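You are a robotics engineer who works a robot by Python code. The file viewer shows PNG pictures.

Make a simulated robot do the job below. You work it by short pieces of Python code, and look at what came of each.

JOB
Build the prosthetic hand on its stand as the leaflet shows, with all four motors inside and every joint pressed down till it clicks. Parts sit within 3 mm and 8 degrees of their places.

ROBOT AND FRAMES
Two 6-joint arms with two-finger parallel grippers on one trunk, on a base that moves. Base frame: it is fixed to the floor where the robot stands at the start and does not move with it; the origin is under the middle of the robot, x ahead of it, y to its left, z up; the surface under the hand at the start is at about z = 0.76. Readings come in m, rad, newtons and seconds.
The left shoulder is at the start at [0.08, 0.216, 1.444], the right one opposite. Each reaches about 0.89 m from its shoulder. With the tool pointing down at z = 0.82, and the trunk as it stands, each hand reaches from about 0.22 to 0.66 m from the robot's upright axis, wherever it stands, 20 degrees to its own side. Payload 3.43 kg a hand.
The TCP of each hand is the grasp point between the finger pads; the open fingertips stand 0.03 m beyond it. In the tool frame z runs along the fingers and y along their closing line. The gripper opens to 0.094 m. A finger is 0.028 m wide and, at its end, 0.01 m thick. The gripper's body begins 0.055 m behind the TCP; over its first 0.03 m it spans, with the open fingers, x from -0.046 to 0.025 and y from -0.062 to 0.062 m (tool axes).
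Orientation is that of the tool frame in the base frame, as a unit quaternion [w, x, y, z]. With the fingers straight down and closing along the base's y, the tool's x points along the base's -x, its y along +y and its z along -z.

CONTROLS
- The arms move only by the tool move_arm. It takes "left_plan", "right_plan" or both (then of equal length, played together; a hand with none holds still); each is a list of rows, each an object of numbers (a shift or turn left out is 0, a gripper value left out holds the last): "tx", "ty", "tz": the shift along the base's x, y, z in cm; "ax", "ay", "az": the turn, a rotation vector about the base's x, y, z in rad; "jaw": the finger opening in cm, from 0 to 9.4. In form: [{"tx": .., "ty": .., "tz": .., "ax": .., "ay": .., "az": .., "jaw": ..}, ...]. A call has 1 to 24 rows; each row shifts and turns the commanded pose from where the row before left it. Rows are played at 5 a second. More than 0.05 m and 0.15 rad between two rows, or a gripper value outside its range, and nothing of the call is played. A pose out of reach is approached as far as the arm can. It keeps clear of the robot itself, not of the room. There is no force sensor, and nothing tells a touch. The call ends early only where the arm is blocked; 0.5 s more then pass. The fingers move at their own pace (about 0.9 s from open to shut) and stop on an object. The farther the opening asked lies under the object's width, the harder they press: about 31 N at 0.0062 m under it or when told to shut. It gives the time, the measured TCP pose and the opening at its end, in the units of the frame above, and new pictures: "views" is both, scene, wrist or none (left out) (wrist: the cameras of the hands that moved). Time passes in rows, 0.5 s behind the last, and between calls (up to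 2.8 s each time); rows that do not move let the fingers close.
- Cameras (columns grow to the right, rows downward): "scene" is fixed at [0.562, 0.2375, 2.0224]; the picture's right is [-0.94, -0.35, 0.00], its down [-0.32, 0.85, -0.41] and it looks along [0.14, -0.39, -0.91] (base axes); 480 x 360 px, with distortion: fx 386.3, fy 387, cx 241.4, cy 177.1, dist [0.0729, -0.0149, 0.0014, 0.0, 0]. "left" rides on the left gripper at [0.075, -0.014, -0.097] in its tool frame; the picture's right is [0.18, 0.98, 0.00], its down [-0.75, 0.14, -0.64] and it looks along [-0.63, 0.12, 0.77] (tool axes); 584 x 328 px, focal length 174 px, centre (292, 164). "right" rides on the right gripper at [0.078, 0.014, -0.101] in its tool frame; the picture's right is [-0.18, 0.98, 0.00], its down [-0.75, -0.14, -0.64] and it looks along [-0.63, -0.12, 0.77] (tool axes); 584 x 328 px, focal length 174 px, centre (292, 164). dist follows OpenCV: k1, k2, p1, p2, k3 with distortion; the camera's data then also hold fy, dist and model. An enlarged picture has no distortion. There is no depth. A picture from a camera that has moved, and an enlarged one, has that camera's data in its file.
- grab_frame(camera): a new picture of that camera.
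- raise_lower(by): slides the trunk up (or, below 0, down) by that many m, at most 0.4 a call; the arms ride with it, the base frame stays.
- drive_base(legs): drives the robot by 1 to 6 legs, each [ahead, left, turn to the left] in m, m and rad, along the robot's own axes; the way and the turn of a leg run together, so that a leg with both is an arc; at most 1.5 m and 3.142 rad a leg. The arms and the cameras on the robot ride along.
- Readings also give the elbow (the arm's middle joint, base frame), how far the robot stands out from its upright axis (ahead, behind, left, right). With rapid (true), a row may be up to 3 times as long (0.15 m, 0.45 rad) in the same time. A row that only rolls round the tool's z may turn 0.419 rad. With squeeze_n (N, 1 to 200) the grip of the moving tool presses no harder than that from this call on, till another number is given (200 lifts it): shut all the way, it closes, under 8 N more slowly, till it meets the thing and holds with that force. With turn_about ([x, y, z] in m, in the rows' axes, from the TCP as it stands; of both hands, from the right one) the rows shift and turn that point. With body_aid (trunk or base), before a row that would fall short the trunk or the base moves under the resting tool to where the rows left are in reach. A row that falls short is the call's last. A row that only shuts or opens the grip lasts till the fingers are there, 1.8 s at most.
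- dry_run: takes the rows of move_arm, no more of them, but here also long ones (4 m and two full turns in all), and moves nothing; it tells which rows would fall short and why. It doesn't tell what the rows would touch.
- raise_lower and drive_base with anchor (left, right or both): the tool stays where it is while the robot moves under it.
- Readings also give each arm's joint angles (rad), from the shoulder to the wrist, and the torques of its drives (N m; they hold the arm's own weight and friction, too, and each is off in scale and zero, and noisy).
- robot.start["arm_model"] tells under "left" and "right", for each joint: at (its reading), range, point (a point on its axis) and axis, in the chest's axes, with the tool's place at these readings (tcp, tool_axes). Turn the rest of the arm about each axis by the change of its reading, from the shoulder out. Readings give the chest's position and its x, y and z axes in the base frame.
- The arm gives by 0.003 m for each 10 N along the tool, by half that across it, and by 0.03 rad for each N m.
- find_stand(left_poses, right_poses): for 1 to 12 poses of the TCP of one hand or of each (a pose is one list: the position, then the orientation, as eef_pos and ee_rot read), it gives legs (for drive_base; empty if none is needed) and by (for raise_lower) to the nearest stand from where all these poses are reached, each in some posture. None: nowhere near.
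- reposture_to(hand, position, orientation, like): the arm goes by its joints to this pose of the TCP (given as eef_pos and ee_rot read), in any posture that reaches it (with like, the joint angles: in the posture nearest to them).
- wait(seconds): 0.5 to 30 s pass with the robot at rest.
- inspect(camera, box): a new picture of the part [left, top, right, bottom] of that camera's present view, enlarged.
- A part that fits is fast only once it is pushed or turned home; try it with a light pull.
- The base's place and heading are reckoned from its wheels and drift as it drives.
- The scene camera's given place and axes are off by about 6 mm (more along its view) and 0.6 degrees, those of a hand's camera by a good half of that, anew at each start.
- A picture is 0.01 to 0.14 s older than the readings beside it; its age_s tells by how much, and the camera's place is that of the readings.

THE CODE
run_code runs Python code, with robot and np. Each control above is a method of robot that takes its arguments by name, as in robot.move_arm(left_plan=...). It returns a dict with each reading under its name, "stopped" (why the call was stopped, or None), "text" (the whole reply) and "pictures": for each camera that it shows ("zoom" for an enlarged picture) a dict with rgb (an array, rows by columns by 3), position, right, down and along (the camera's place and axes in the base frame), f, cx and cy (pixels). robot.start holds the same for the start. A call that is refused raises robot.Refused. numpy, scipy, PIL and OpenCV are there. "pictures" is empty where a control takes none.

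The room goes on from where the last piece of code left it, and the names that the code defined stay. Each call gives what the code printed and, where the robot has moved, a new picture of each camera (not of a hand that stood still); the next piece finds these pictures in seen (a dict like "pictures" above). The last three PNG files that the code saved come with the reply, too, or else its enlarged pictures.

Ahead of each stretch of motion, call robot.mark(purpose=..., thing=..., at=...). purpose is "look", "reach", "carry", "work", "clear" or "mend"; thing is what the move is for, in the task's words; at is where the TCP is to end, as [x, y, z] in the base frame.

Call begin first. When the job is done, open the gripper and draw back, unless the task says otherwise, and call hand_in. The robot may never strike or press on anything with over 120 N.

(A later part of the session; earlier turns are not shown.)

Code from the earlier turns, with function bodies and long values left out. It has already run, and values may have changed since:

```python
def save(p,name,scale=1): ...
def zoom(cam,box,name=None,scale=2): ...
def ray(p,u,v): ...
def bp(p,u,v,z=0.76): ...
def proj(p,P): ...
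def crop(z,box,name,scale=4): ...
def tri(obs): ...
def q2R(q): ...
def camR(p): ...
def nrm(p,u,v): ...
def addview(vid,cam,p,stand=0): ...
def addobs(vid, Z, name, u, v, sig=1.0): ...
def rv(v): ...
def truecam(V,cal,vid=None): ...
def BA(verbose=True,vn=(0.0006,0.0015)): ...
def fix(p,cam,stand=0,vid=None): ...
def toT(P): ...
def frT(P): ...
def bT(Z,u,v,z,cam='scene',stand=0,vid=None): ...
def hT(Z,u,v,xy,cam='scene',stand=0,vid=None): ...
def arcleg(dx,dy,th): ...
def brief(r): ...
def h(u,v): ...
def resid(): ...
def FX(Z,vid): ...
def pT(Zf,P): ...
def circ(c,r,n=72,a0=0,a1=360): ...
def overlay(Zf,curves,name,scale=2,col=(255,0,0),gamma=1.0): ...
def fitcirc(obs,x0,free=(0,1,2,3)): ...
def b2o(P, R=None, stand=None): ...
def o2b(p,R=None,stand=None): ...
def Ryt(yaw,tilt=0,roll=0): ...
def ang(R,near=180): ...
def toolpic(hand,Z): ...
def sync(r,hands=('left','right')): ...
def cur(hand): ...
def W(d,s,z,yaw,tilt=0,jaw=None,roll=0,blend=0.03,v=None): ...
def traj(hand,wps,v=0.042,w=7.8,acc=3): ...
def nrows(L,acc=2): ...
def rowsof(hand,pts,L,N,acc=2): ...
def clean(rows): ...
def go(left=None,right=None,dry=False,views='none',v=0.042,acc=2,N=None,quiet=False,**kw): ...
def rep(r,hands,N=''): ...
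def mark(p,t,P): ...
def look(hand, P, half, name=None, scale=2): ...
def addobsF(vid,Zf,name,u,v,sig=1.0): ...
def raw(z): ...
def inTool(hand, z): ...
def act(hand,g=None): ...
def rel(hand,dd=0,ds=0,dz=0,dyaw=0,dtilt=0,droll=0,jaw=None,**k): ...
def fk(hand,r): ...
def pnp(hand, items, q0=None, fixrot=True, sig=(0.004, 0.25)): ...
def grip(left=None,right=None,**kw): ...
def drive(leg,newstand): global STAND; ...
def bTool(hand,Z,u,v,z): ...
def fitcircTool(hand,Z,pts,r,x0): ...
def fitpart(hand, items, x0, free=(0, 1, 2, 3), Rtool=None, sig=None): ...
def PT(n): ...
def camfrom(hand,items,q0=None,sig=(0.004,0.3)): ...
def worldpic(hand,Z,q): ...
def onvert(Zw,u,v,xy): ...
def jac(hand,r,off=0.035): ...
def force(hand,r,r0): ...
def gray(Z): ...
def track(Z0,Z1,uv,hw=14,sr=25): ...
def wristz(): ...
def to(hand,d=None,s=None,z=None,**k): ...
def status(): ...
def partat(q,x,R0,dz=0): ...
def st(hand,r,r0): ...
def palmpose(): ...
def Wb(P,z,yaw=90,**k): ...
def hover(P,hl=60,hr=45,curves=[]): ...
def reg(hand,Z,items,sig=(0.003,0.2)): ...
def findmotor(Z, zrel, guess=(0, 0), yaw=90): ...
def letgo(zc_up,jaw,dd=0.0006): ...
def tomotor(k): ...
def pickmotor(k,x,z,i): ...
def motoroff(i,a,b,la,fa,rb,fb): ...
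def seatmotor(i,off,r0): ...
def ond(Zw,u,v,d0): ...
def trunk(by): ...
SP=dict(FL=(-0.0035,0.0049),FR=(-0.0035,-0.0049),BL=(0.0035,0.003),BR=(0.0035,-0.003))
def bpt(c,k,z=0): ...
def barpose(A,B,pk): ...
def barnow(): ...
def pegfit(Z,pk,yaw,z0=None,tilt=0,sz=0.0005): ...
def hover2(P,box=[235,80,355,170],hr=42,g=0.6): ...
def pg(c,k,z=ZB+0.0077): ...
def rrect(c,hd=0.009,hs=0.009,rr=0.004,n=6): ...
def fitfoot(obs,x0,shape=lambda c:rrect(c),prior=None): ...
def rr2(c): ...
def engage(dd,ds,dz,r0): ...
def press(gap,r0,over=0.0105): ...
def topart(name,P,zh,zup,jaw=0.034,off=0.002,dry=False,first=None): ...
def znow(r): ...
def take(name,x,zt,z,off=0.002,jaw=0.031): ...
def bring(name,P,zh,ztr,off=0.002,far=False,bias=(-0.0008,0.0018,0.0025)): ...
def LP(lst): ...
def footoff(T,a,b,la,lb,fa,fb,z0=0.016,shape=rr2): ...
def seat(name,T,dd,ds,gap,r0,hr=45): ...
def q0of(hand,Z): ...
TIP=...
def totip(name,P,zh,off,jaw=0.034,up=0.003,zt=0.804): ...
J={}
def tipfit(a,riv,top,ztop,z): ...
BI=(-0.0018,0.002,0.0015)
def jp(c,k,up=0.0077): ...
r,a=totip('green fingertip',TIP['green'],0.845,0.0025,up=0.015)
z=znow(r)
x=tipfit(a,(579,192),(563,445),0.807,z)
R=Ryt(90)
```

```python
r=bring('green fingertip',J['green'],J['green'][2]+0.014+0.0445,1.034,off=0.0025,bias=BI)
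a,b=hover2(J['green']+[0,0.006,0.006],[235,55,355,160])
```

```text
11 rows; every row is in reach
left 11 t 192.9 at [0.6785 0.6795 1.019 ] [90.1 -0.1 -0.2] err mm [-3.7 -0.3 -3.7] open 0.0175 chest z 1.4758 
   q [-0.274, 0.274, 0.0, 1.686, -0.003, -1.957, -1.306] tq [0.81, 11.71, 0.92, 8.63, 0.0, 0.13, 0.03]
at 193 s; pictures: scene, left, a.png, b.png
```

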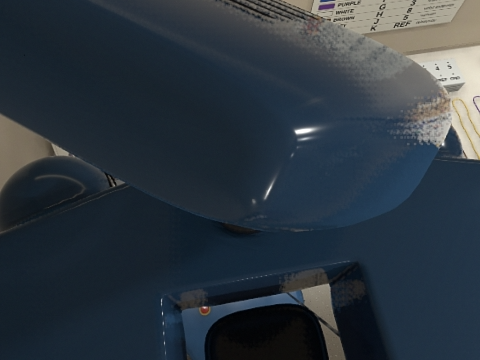

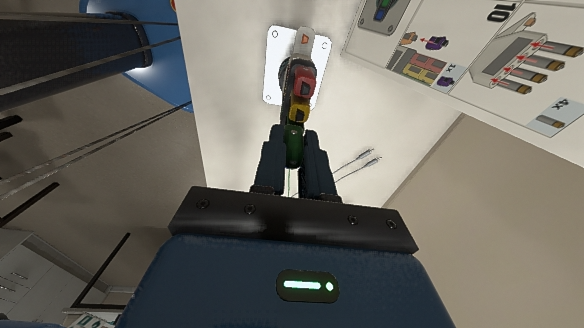

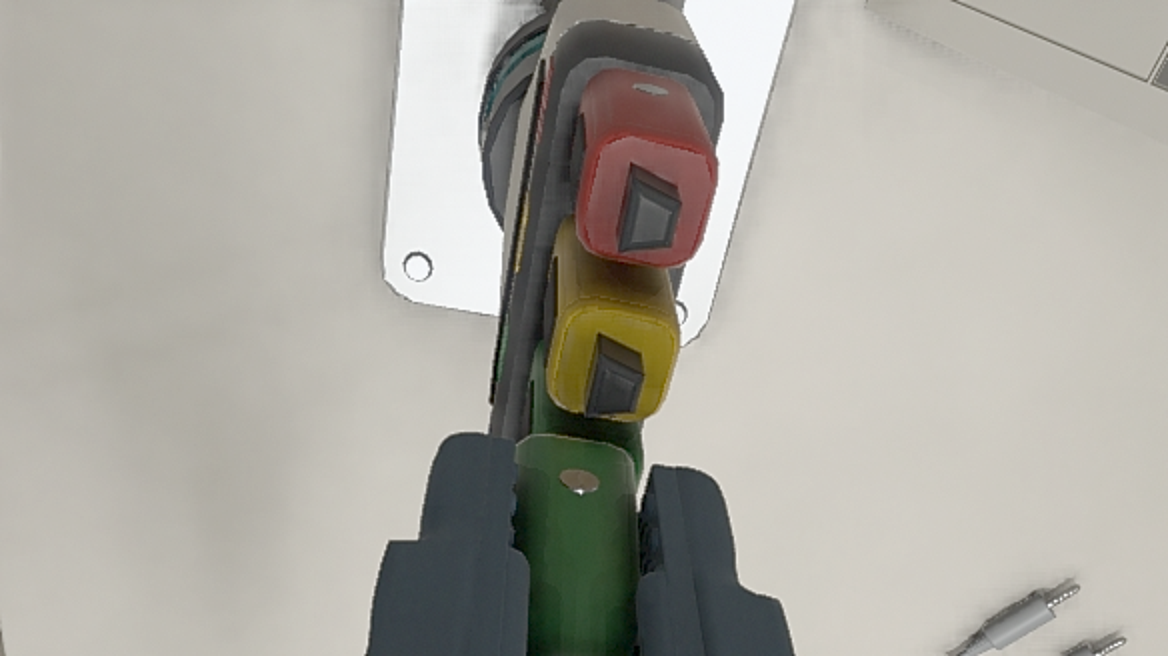

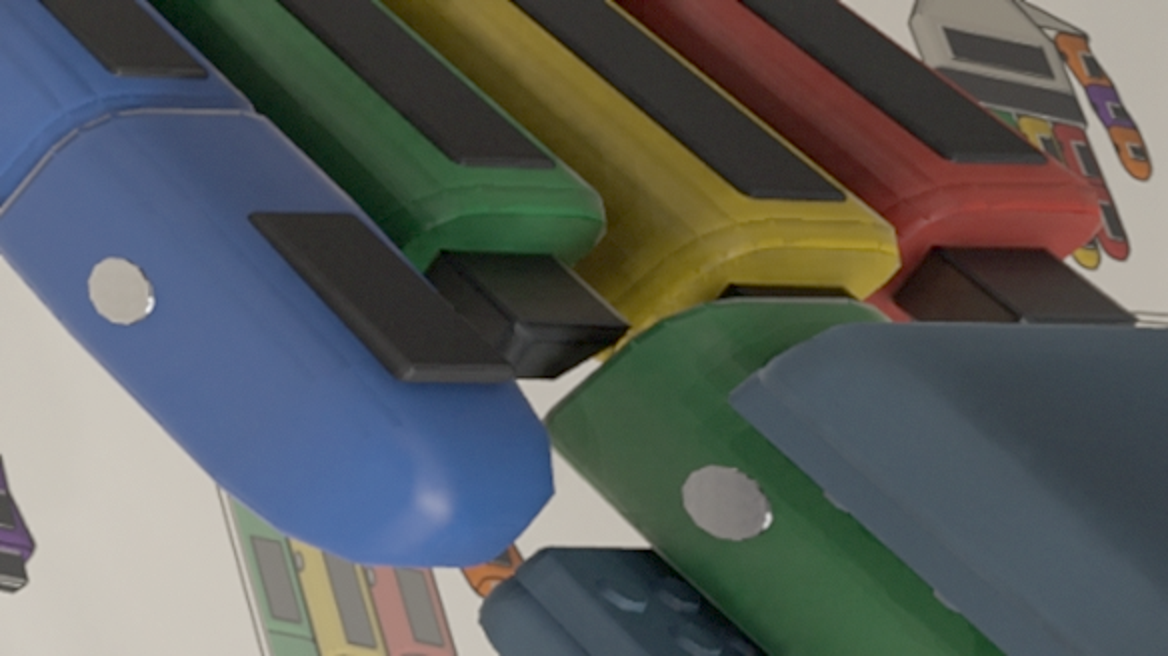

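```python
import linecache
ql=act('left',a)
def pegc(c,up=0.0077): return [jp(c,k,up) for k in SP]
a2=zoom('left',[275,75,325,135]);a2['raw']=a2;overlay(a2,[],'a.png',gamma=.55)
print(a2['rgb'].shape)
```

```text
(328, 584, 3)
at 193 s; pictures: a.png
```

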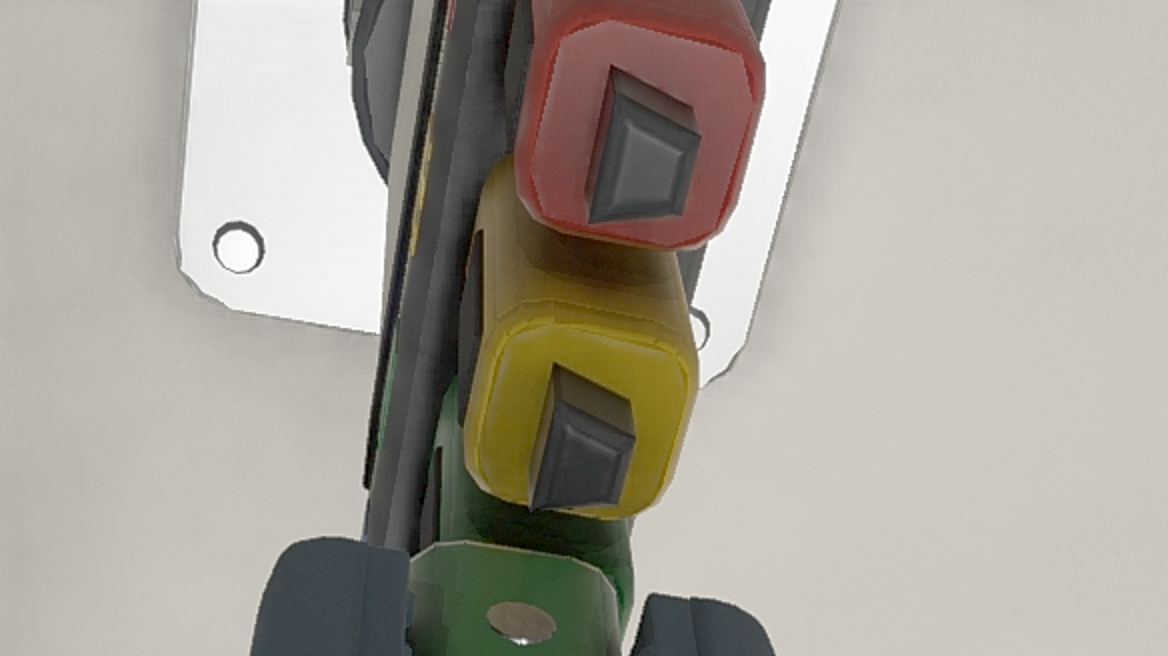

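```python
off,aw,bw,ql=footoff(J['green'],a2,b,[(jp('red','FL',0),(612,65)),(jp('red','FL'),(613,91)),(jp('red','FR'),(591,222)),(jp('red','BL'),(701,134)),(jp('red','BR'),(683,213)),(jp('yellow','FL',0),(554,363)),(jp('yellow','FL'),(553,398)),(jp('yellow','FR'),(533,511)),(jp('yellow','BL'),(636,436)),(jp('yellow','BR'),(619,503)),('sFR',(239,247))],
 [(jp('green','FR',0),(441,252)),(jp('green','FL',0),(553,254)),(jp('green','FL'),(628,327)),(jp('green','FR'),(516,323)),(jp('red','FR',0),(939,248)),(jp('red','FL',0),(1046,249)),(jp('red','BR',0),(895,296))],
 [(478,541),(560,556),(424,551),(603,570)],[(740,299),(850,300),(683,310),(630,339),(560,406)],z0=0.014)
overlay(bw,[rr2(J['green']+off),rr2(J['green'])],'b.png',gamma=.6);overlay(aw,[rr2(J['green']+off)],'a.png',gamma=.6);
```

```text
tool [ 0.6795  0.6821  1.0182 90.2013  0.1291 -0.2531] 1.9 1.5 
off [-3.9  6.4 12.8] [0.3 0.4 0.4 1.4 1.8 0.2 0.3 0.2 0.2] foot-tcp [  0.7  -0.3 -42.7]
at 193 s; pictures: b.png, a.png
```

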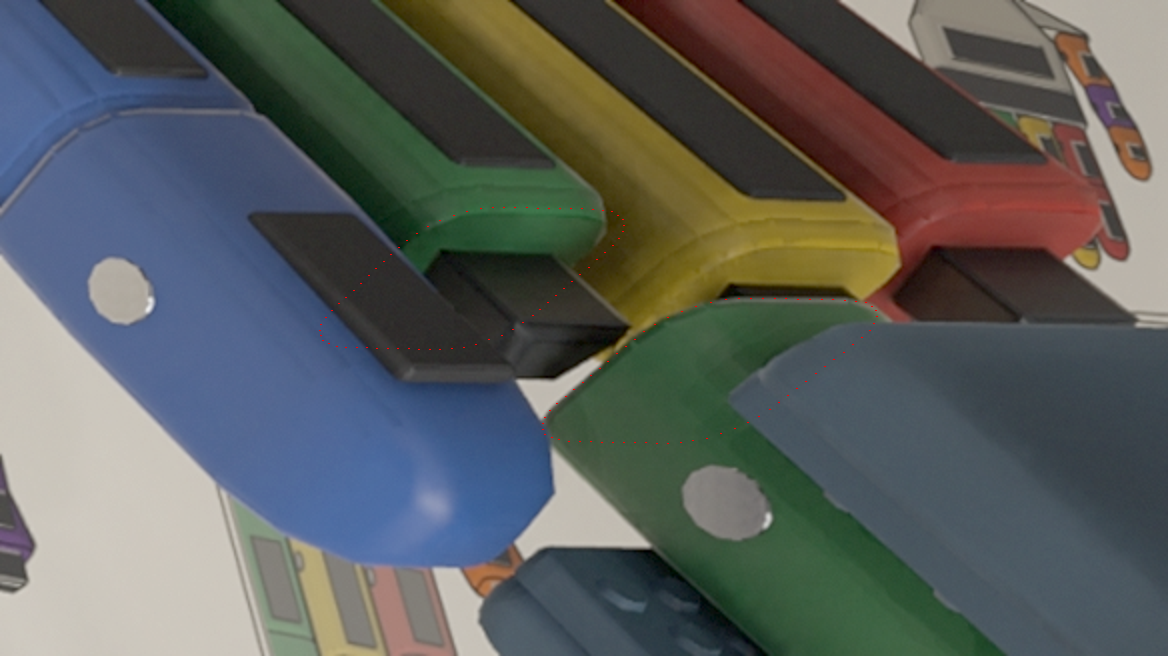

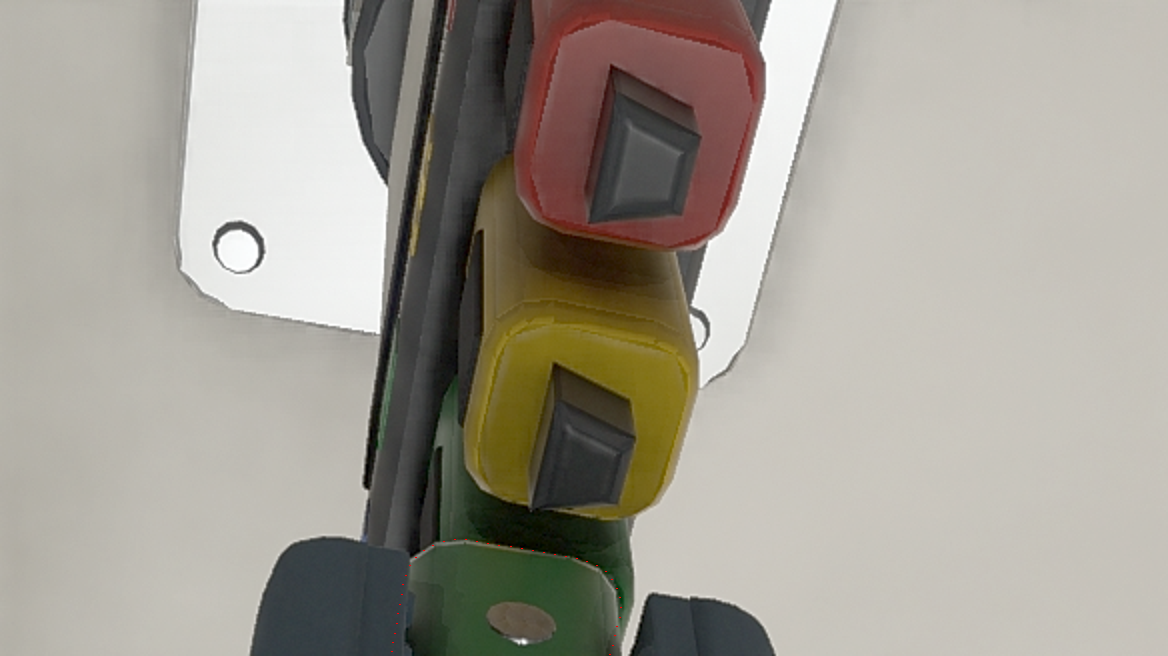

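```python
mark('carry','green fingertip',[*J['green'][:2],1.016])
r=go([rel('left',0.0031,-0.0055,-0.0012)],v=0.01,acc=1)
a,b=hover2(J['green']+[0,0.006,0.006],[275,75,325,135],g=.55)
```

```text
left 2 t 193.6 at [0.6842 0.6719 1.0195] [90.  -0.1 -0.2] err mm [-1.1 -2.5 -2. ] open 0.0175 chest z 1.4758 
   q [-0.286, 0.293, 0.0, 1.662, -0.003, -1.948, -1.295] tq [-0.14, 11.51, 0.19, 9.04, -0.1, -0.01, 0.0]
at 194 s; pictures: scene, left, a.png, b.png
```

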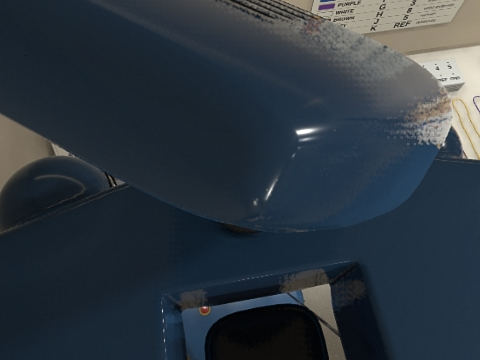

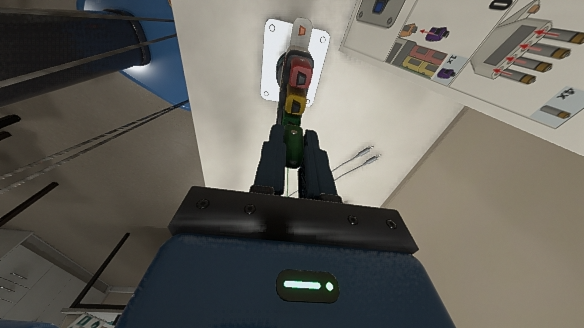

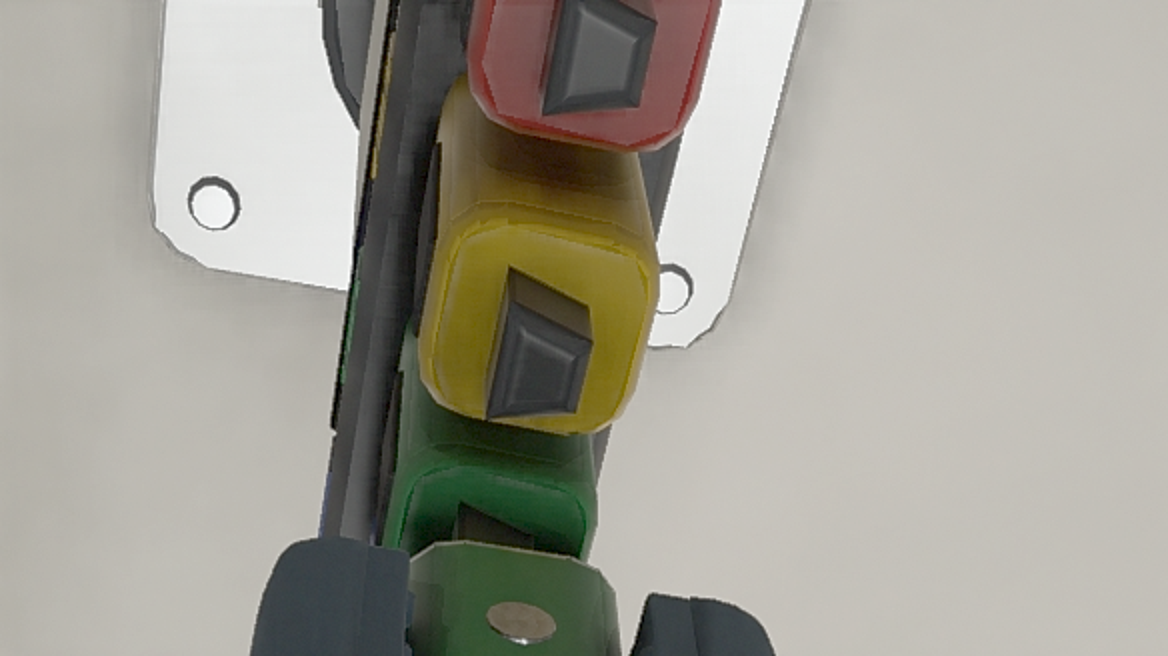

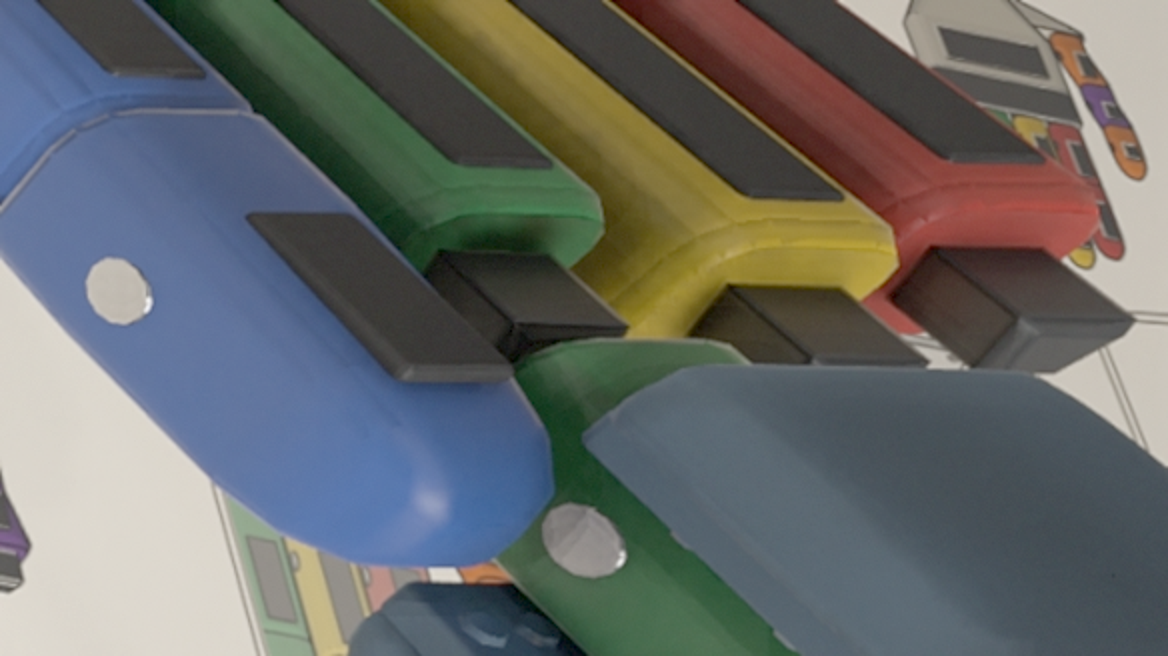

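```python
off,aw,bw,ql=footoff(J['green'],a,b,[(jp('red','FR'),(546,114)),(jp('red','BL'),(657,20)),(jp('red','BR'),(639,106)),(jp('yellow','FL',0),(510,266)),(jp('yellow','FL'),(508,298)),(jp('yellow','FR'),(487,418)),(jp('yellow','BL'),(593,340)),(jp('yellow','BR'),(576,410)),(jp('green','FL',0),(460,502)),('sFR',(214,203))],
 [(jp('green','FR',0),(439,251)),(jp('green','FL',0),(551,253)),(jp('green','FL'),(627,327)),(jp('green','FR'),(514,323)),(jp('red','FR',0),(936,247)),(jp('red','FL',0),(1043,248)),(jp('red','BR',0),(892,296)),(jp('yellow','FR',0),(731,285)),(jp('yellow','FL',0),(841,288))],
 [(478,541),(560,556),(424,551),(603,570)],[(600,339),(700,340),(552,347),(522,364),(735,349)],z0=0.014)
```

```text
tool [ 0.6847  0.6749  1.0188 90.3124  0.0728 -0.2666] 1.7 1.6 
off [ 1.2 -0.9 13. ] [0.1 0.2 0.9 0.6 0.5 0.1 0.4 0.7 0.5] foot-tcp [  0.6  -0.5 -43.1]
at 194 s; pictures: none, as the robot has not moved
```

```python
r0=r;r,b=seat('green fingertip',J['green']-[0,0.006,0.006],0.0,0.0003,0.0132,r0,hr=42)
```

```text
cmd [0.6853 0.6747 1.0123] read [0.6827 0.6722 1.011 ] F [-1.   0.4  5.7] open 0.0175 [0.58, 9.66, 0.42, 7.3, 0.08, 0.22, -0.12]
RESISTS
at 195 s; pictures: scene, left, b.png
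```

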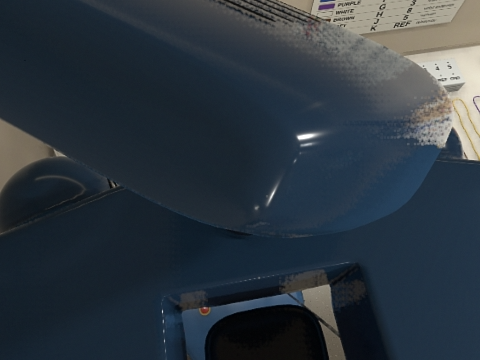

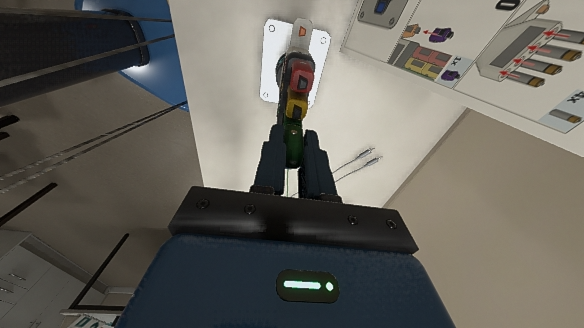

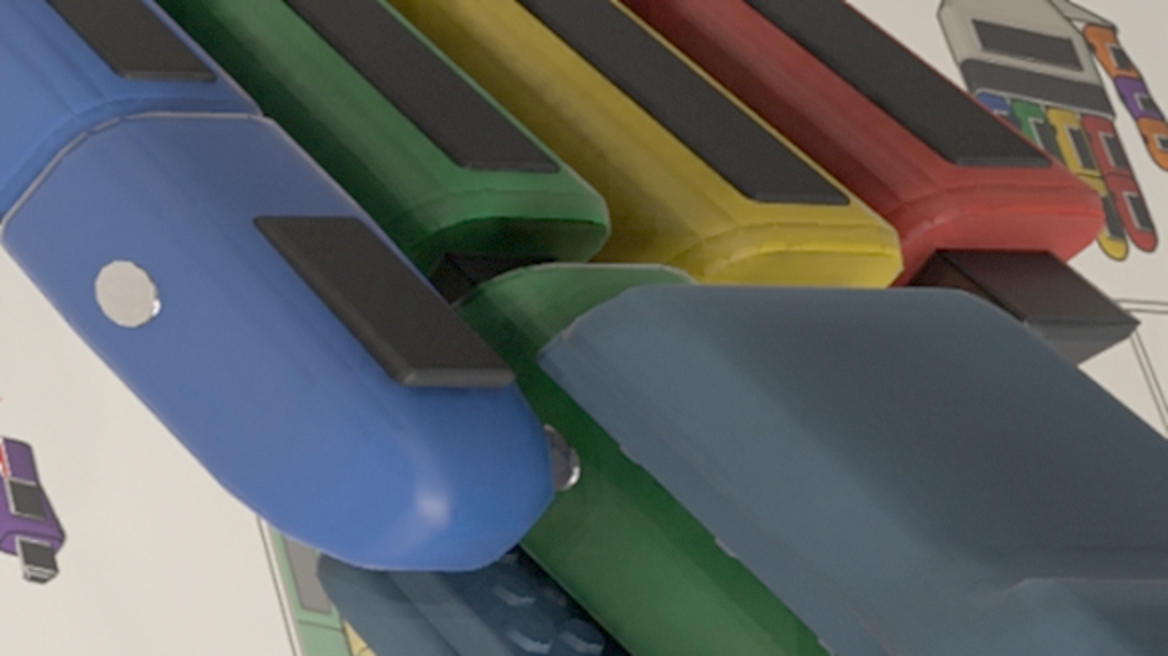

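```python
a=zoom('left',[275,75,325,135]);a['raw']=a;overlay(a,[],'a.png',gamma=.55);
```

```text
at 195 s; pictures: a.png
```

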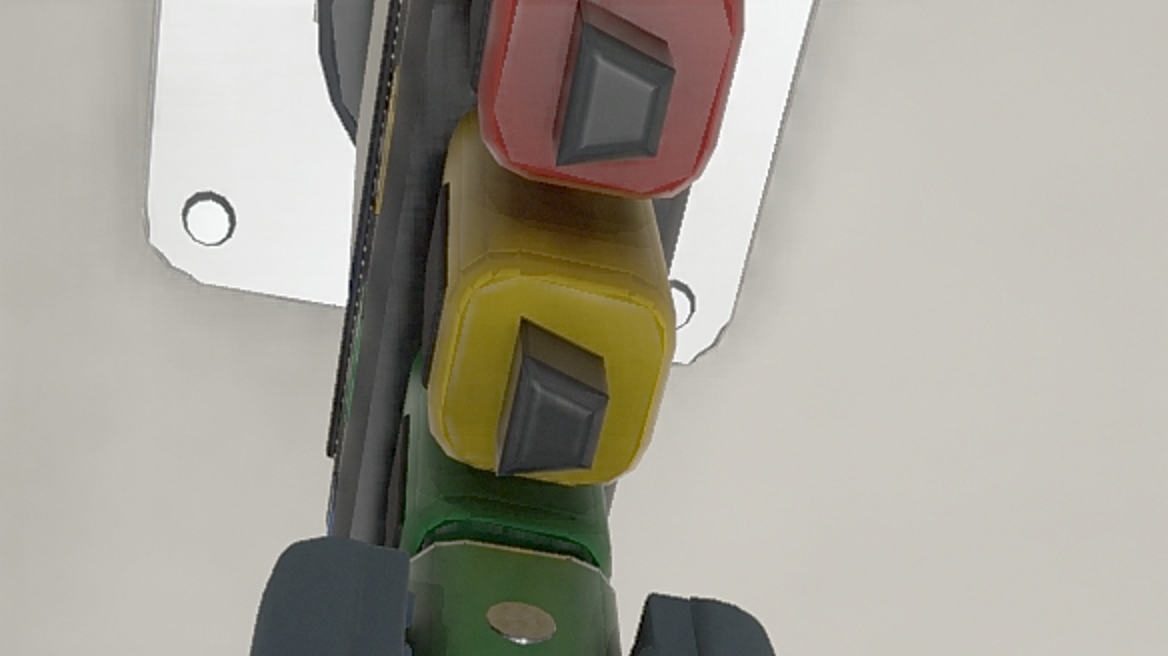

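```python
off,aw,bw,ql=footoff(J['green'],a,b,[(jp('red','FL'),(583,22)),(jp('red','FR'),(558,165)),(jp('red','BL'),(676,68)),(jp('red','BR'),(657,155)),(jp('yellow','FL',0),(523,318)),(jp('yellow','FL'),(523,352)),(jp('yellow','FR'),(499,475)),(jp('yellow','BL'),(609,395)),(jp('yellow','BR'),(591,467)),('sFR',(209,218))],
 [(jp('green','FR',0),(447,255)),(jp('red','FR',0),(942,251)),(jp('red','FL',0),(1050,252)),(jp('red','FL'),(1140,322))],
 [(478,541),(560,556),(424,551),(603,570)],[(545,265),(645,265),(500,275),(462,299),(685,273)],z0=0.006)
```

```text
tool [ 0.6834  0.6762  1.0112 90.2929  0.3001 -0.5262] 1.7 0.7 
off [0.1 0.3 5.6] [0.5 0.1 0.5 0.1 0.7 0.2 0.4 0.5 0.4] foot-tcp [  0.8  -0.6 -43. ]
at 195 s; pictures: none, as the robot has not moved
```

```python
mark('work','green fingertip',[*J['green'][:2],1.006])
r=go([rel('left',0,-0.0008,-0.003)],v=0.004,acc=1,quiet=True);F=st('left',r,r0)
b=look('right',J['green']+[0,0.006,0.006],42);overlay(b,[],'b.png',gamma=.6);
```

```text
cmd [0.6853 0.6739 1.0093] read [0.6824 0.671  1.0101] F [-0.8  2.5  5.6] open 0.0175 [-1.88, 9.42, 0.43, 7.74, 0.26, 0.37, -0.05]
at 195 s; pictures: scene, b.png
```

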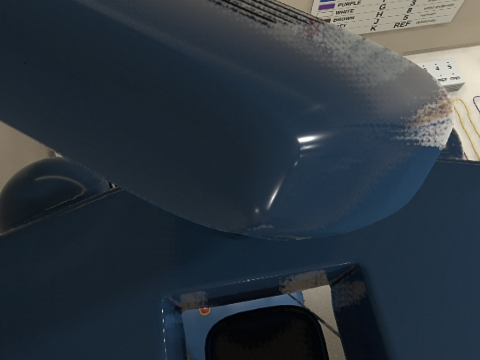

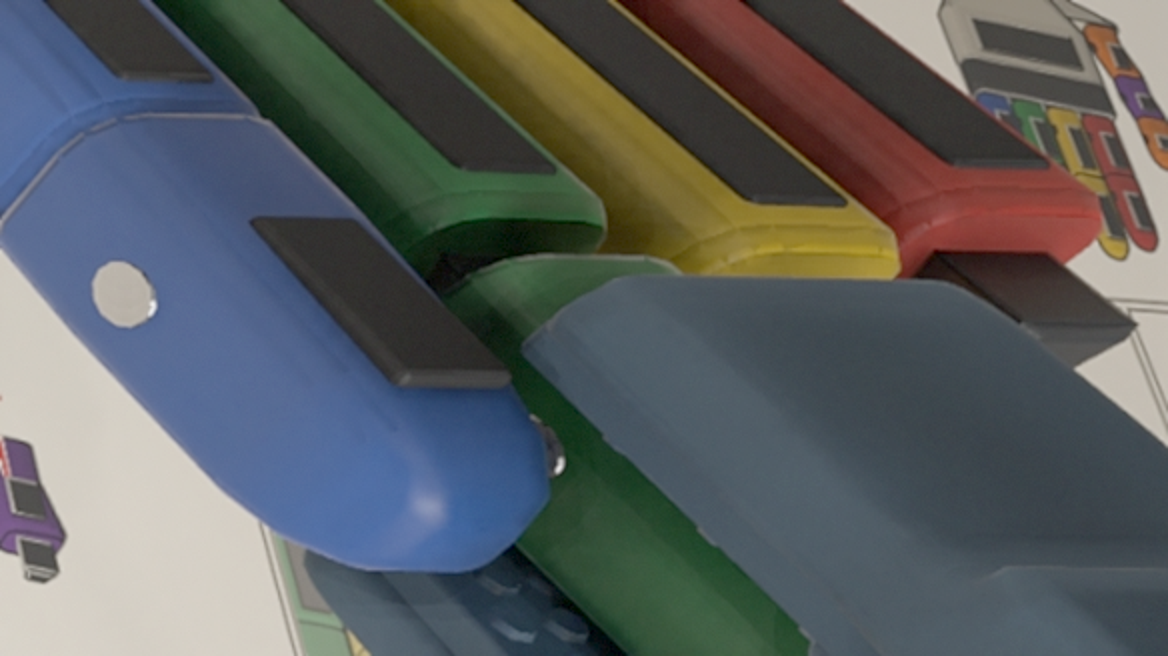

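```python
r,F=press(0.002,r0)
b=look('right',J['green']+[0,0.006,0.006],42);overlay(b,[],'b.png',gamma=.6);
a=zoom('left',[275,75,325,135]);a['raw']=a;overlay(a,[],'a.png',gamma=.55);
```

```text
cmd [0.6843 0.6739 0.9953] read [0.6819 0.6724 1.0052] F [-2.4  4.4 29.9] open 0.0175 [-1.44, 2.73, 0.16, -1.63, 0.83, 0.56, -0.01]
at 196 s; pictures: scene, left, b.png, a.png
```

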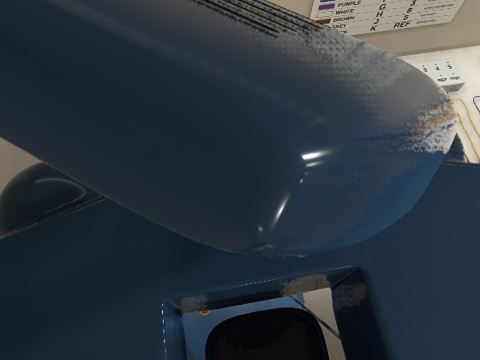

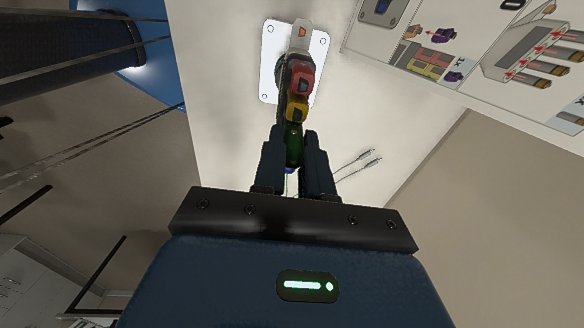

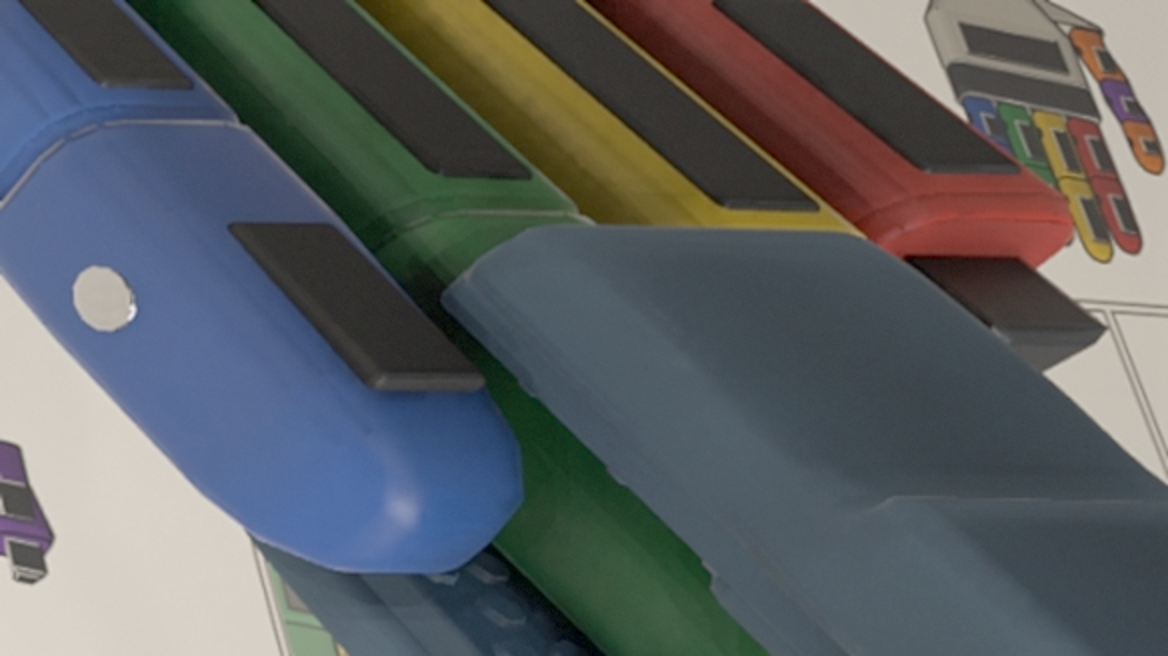

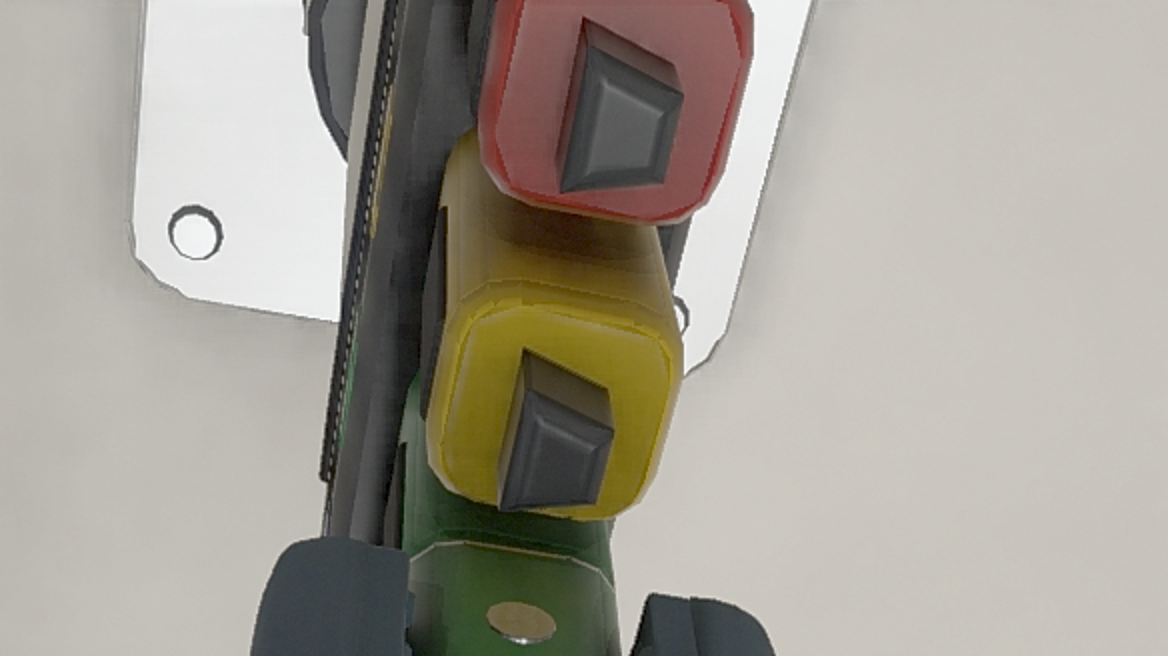

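```python
mark('clear','green fingertip',[0.685,0.674,1.005])
letgo(0.0098,0.031,0.0006)
res=totip('yellow fingertip',TIP['yellow'],0.847,0.0025,up=0.012)
if res: 
    r,a=res;z=znow(r);print(z)
b=look('right',J['green']+[0,0.006,0.006],42);overlay(b,[],'b.png',gamma=.6);
```

```text
left opening 0.0305 t 197.9 None
13 rows; every row is in reach
left 12 t 200.7 at [0.6954 0.9906 0.8488] [89.7 -0.3 -0.1] err mm [ 1.5 -2.4  0. ] open 0.0337 chest z 1.4758 
   q [0.405, 0.431, 0.0, 0.909, -0.003, -1.337, -1.991] tq [-0.6, 13.09, 0.23, 9.26, -0.18, -0.08, 0.1]
0.8479838206822798
at 201 s; pictures: scene, left, a.png, b.png
```

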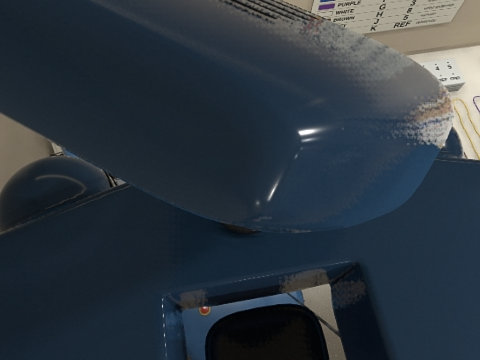

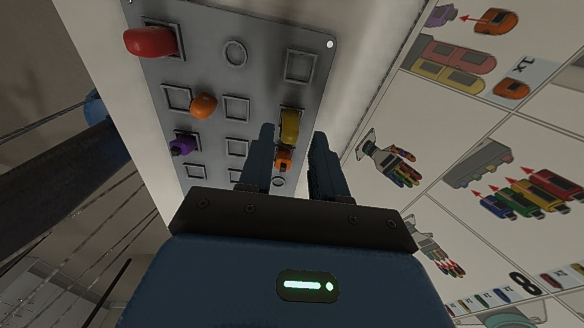

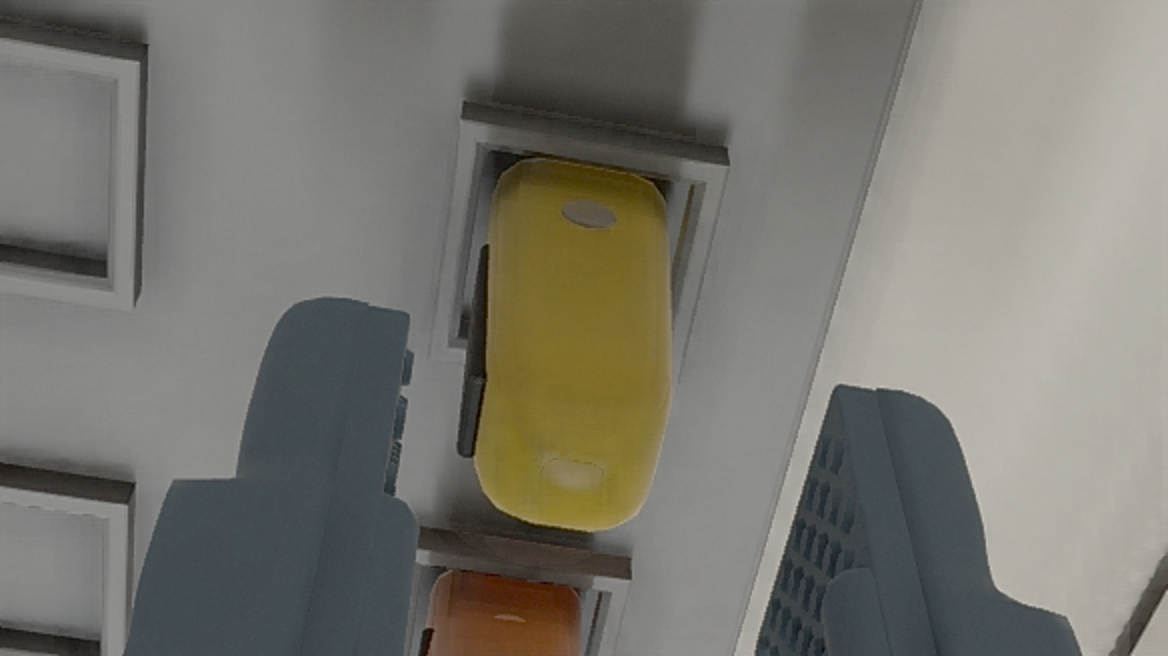

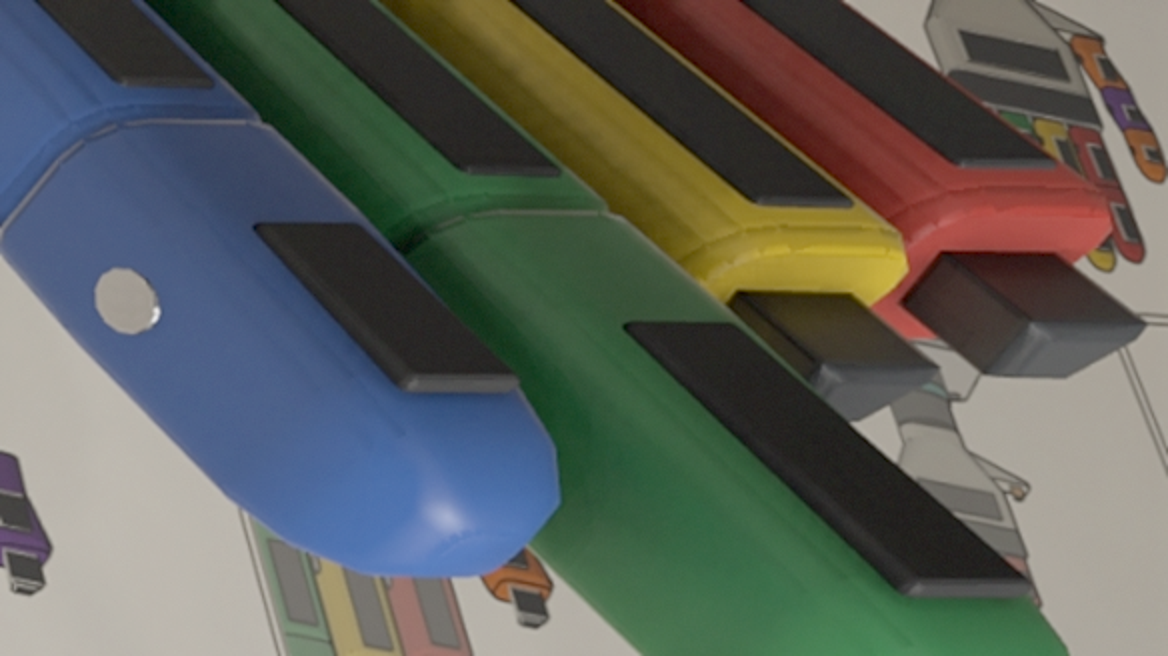

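```python
x=tipfit(a,(589,213),(573,477),0.809,z)
R=Ryt(90)
for p in [(461,119),(729,165),(430,357)]: print(np.round(R@bTool('left',a,*p,z-0.767)*1000,1))
YA=a
Y1=zoom('left',[150,85,260,165]);overlay(Y1,[],'a.png',gamma=.55)
Y2=zoom('left',[235,130,335,190]);overlay(Y2,[],'b.png',gamma=.55)
Y3=zoom('left',[110,0,350,210]);overlay(Y3,[],'c.png',gamma=.55)
YQ=act('left',a['raw']);print(YQ,z)
```

```text
tip rel [ -1.6  -4.3 -72.7] [ -1.2  -4.7 -39. ]
[-15.4   9.1 -81. ]
[ 12.3   9.3 -81. ]
[-15.1 -18.1 -81. ]
[ 0.6947  0.991   0.8491 89.7147 -0.2123 -0.0506] 0.8479838206822798
at 201 s; pictures: a.png, b.png, c.png
```

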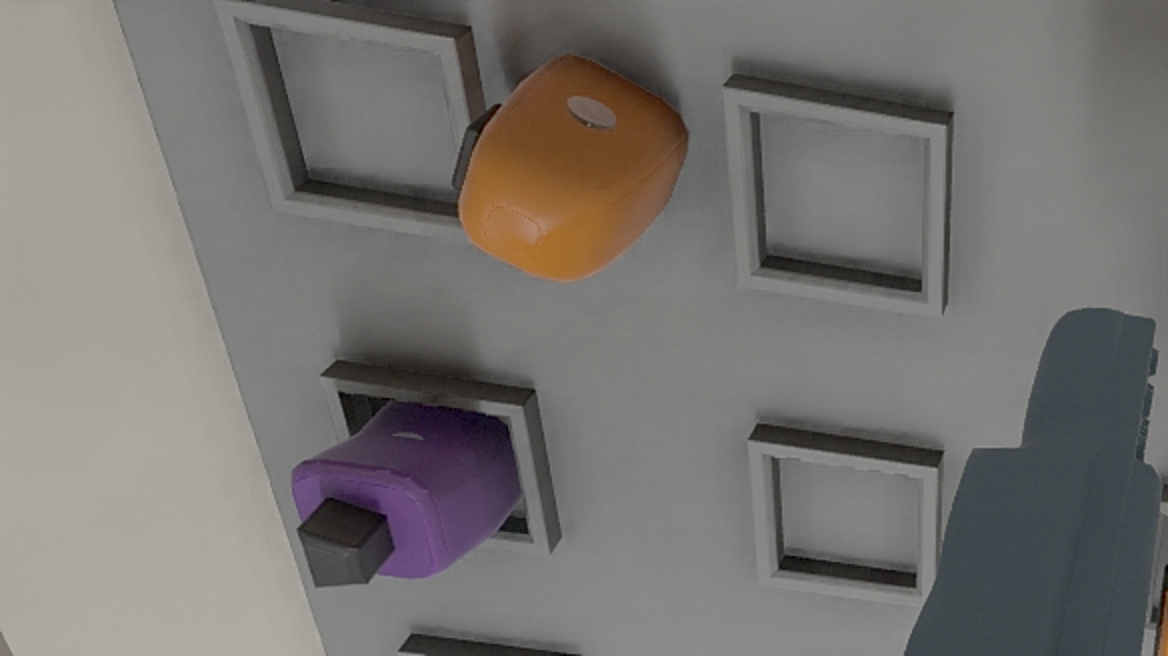

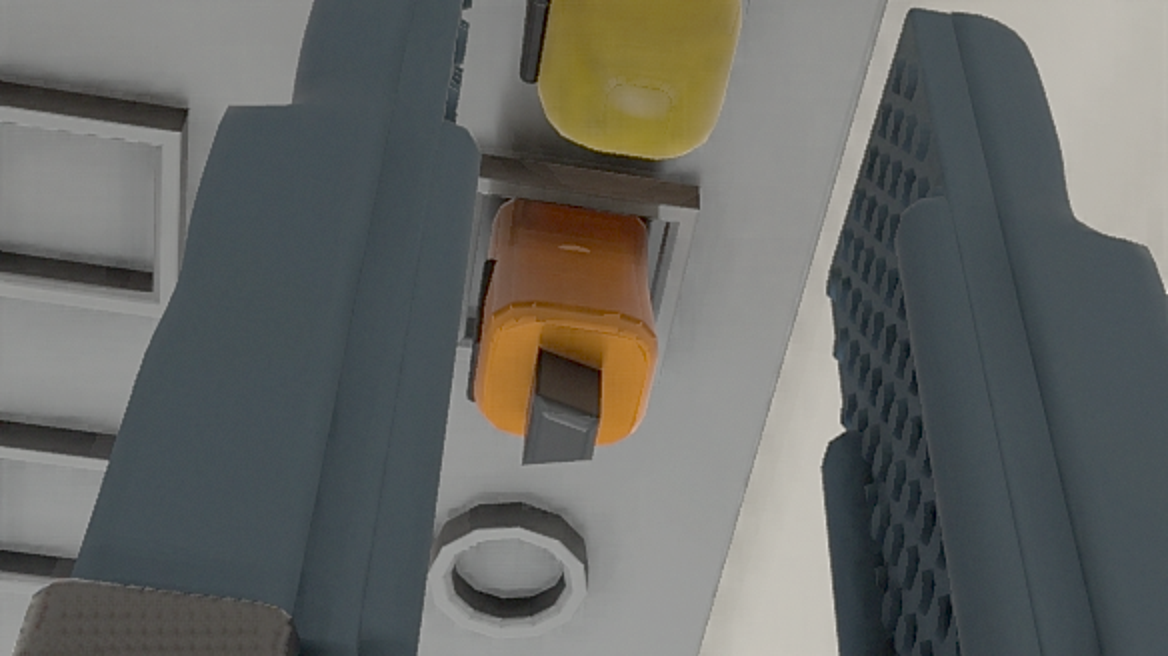

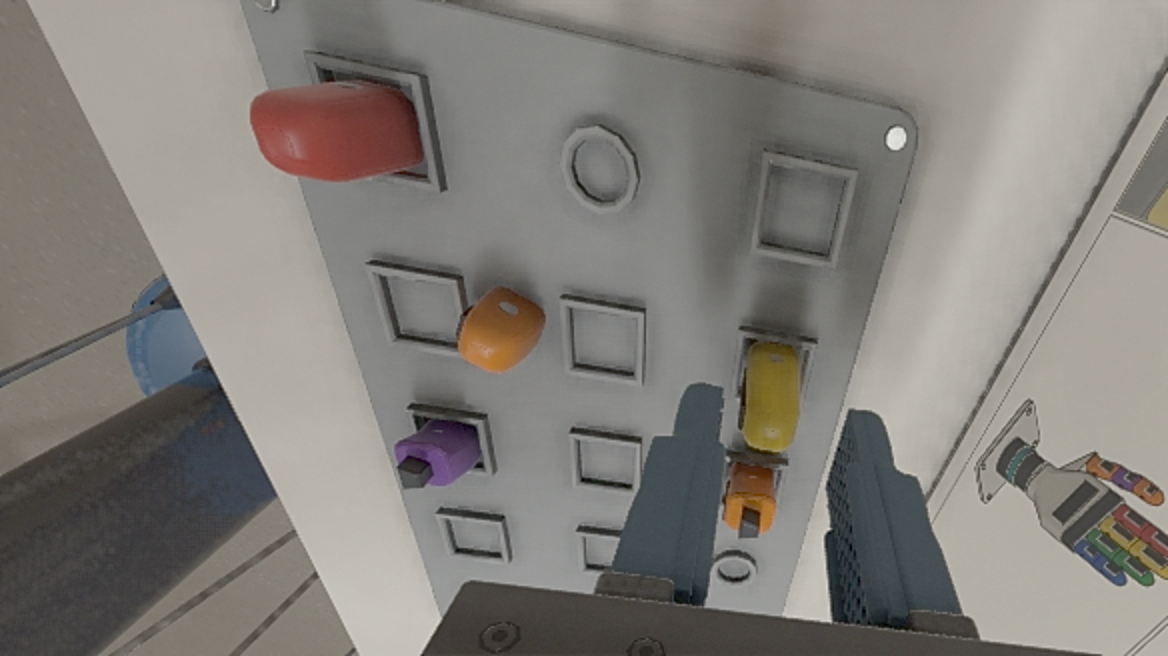

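```python
H=take('yellow fingertip',np.array([-0.0012,-0.0035,0,0]),0.8068,z,off=0.0025)
```

```text
left opening 0.018 t 203.1 None
left  t 203.1 at [0.6924 0.9903 0.8044] [89.5 -0.  -0.4] err mm [-0.6 -1.9 -3.2] open 0.018 chest z 1.4758 
   q [0.407, 0.51, 0.0, 0.625, 0.0, -1.127, -1.993] tq [-0.23, 13.81, 0.11, 8.23, -0.12, 0.01, -0.04]
at 203 s; pictures: scene, left, c.png
```

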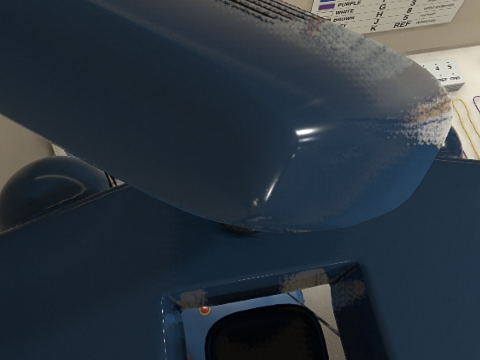

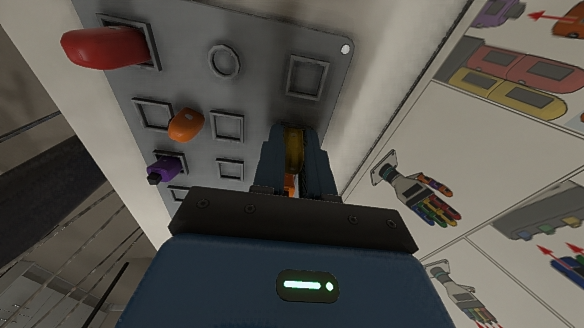

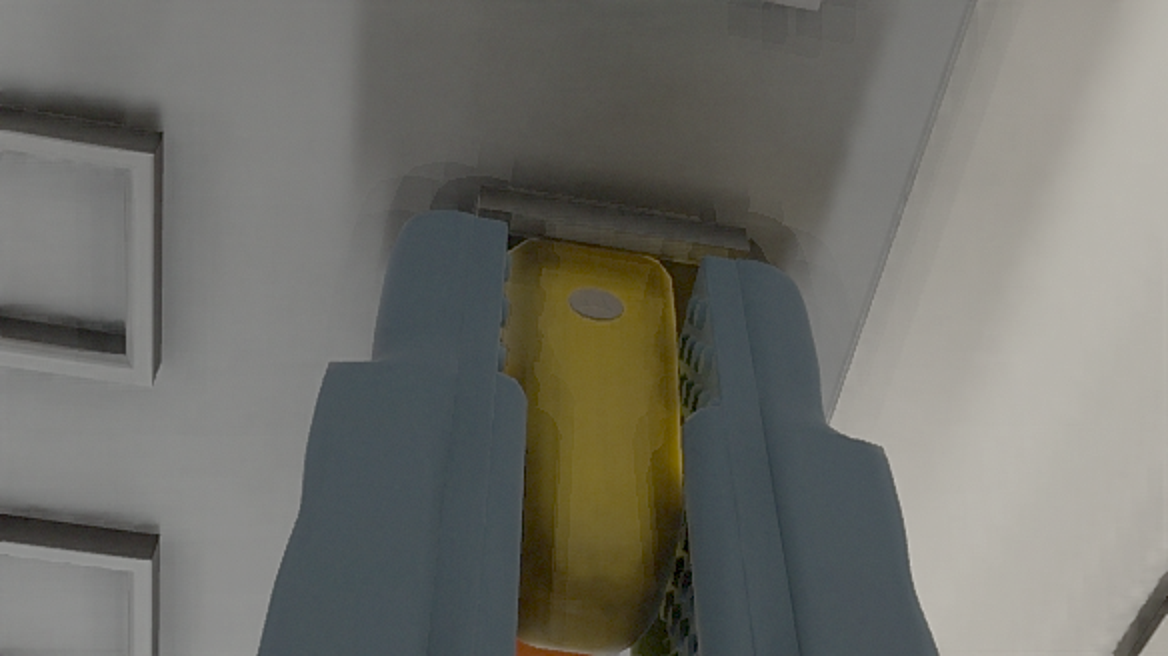

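```python
R=Ryt(90)
p=R@bTool('left',H,596,304,0.0302);print('rivet',np.round(p*1000,1))
print('green ref',np.round(R@bTool('left',H,598,279,0.0307)*1000,1))
offy=-(p[1]-(R@bTool('left',H,598,279,0.0307))[1])+0.0004;print(offy)
r=bring('yellow fingertip',J['yellow'],J['yellow'][2]+0.014+0.043,1.036,off=offy,bias=(0.0015,-0.0019,0.0035))
a,b=hover2(J['yellow']+[0,0.006,0.006],[275,75,325,135],g=.55)
```

```text
rivet [  0.4   6.  -30.2]
green ref [  0.1   8.6 -30.7]
0.0029276289174326895
13 rows; every row is in reach
left 13 t 206.2 at [0.6846 0.695  1.0243] [89.5 -0.  -0.4] err mm [-0.9 -4.2 -1.6] open 0.018 chest z 1.4762 
   q [-0.236, 0.283, 0.0, 1.693, -0.003, -1.97, -1.351] tq [0.24, 10.74, 0.24, 9.53, -0.08, 0.14, -0.04]
at 206 s; pictures: scene, left, a.png, b.png
```

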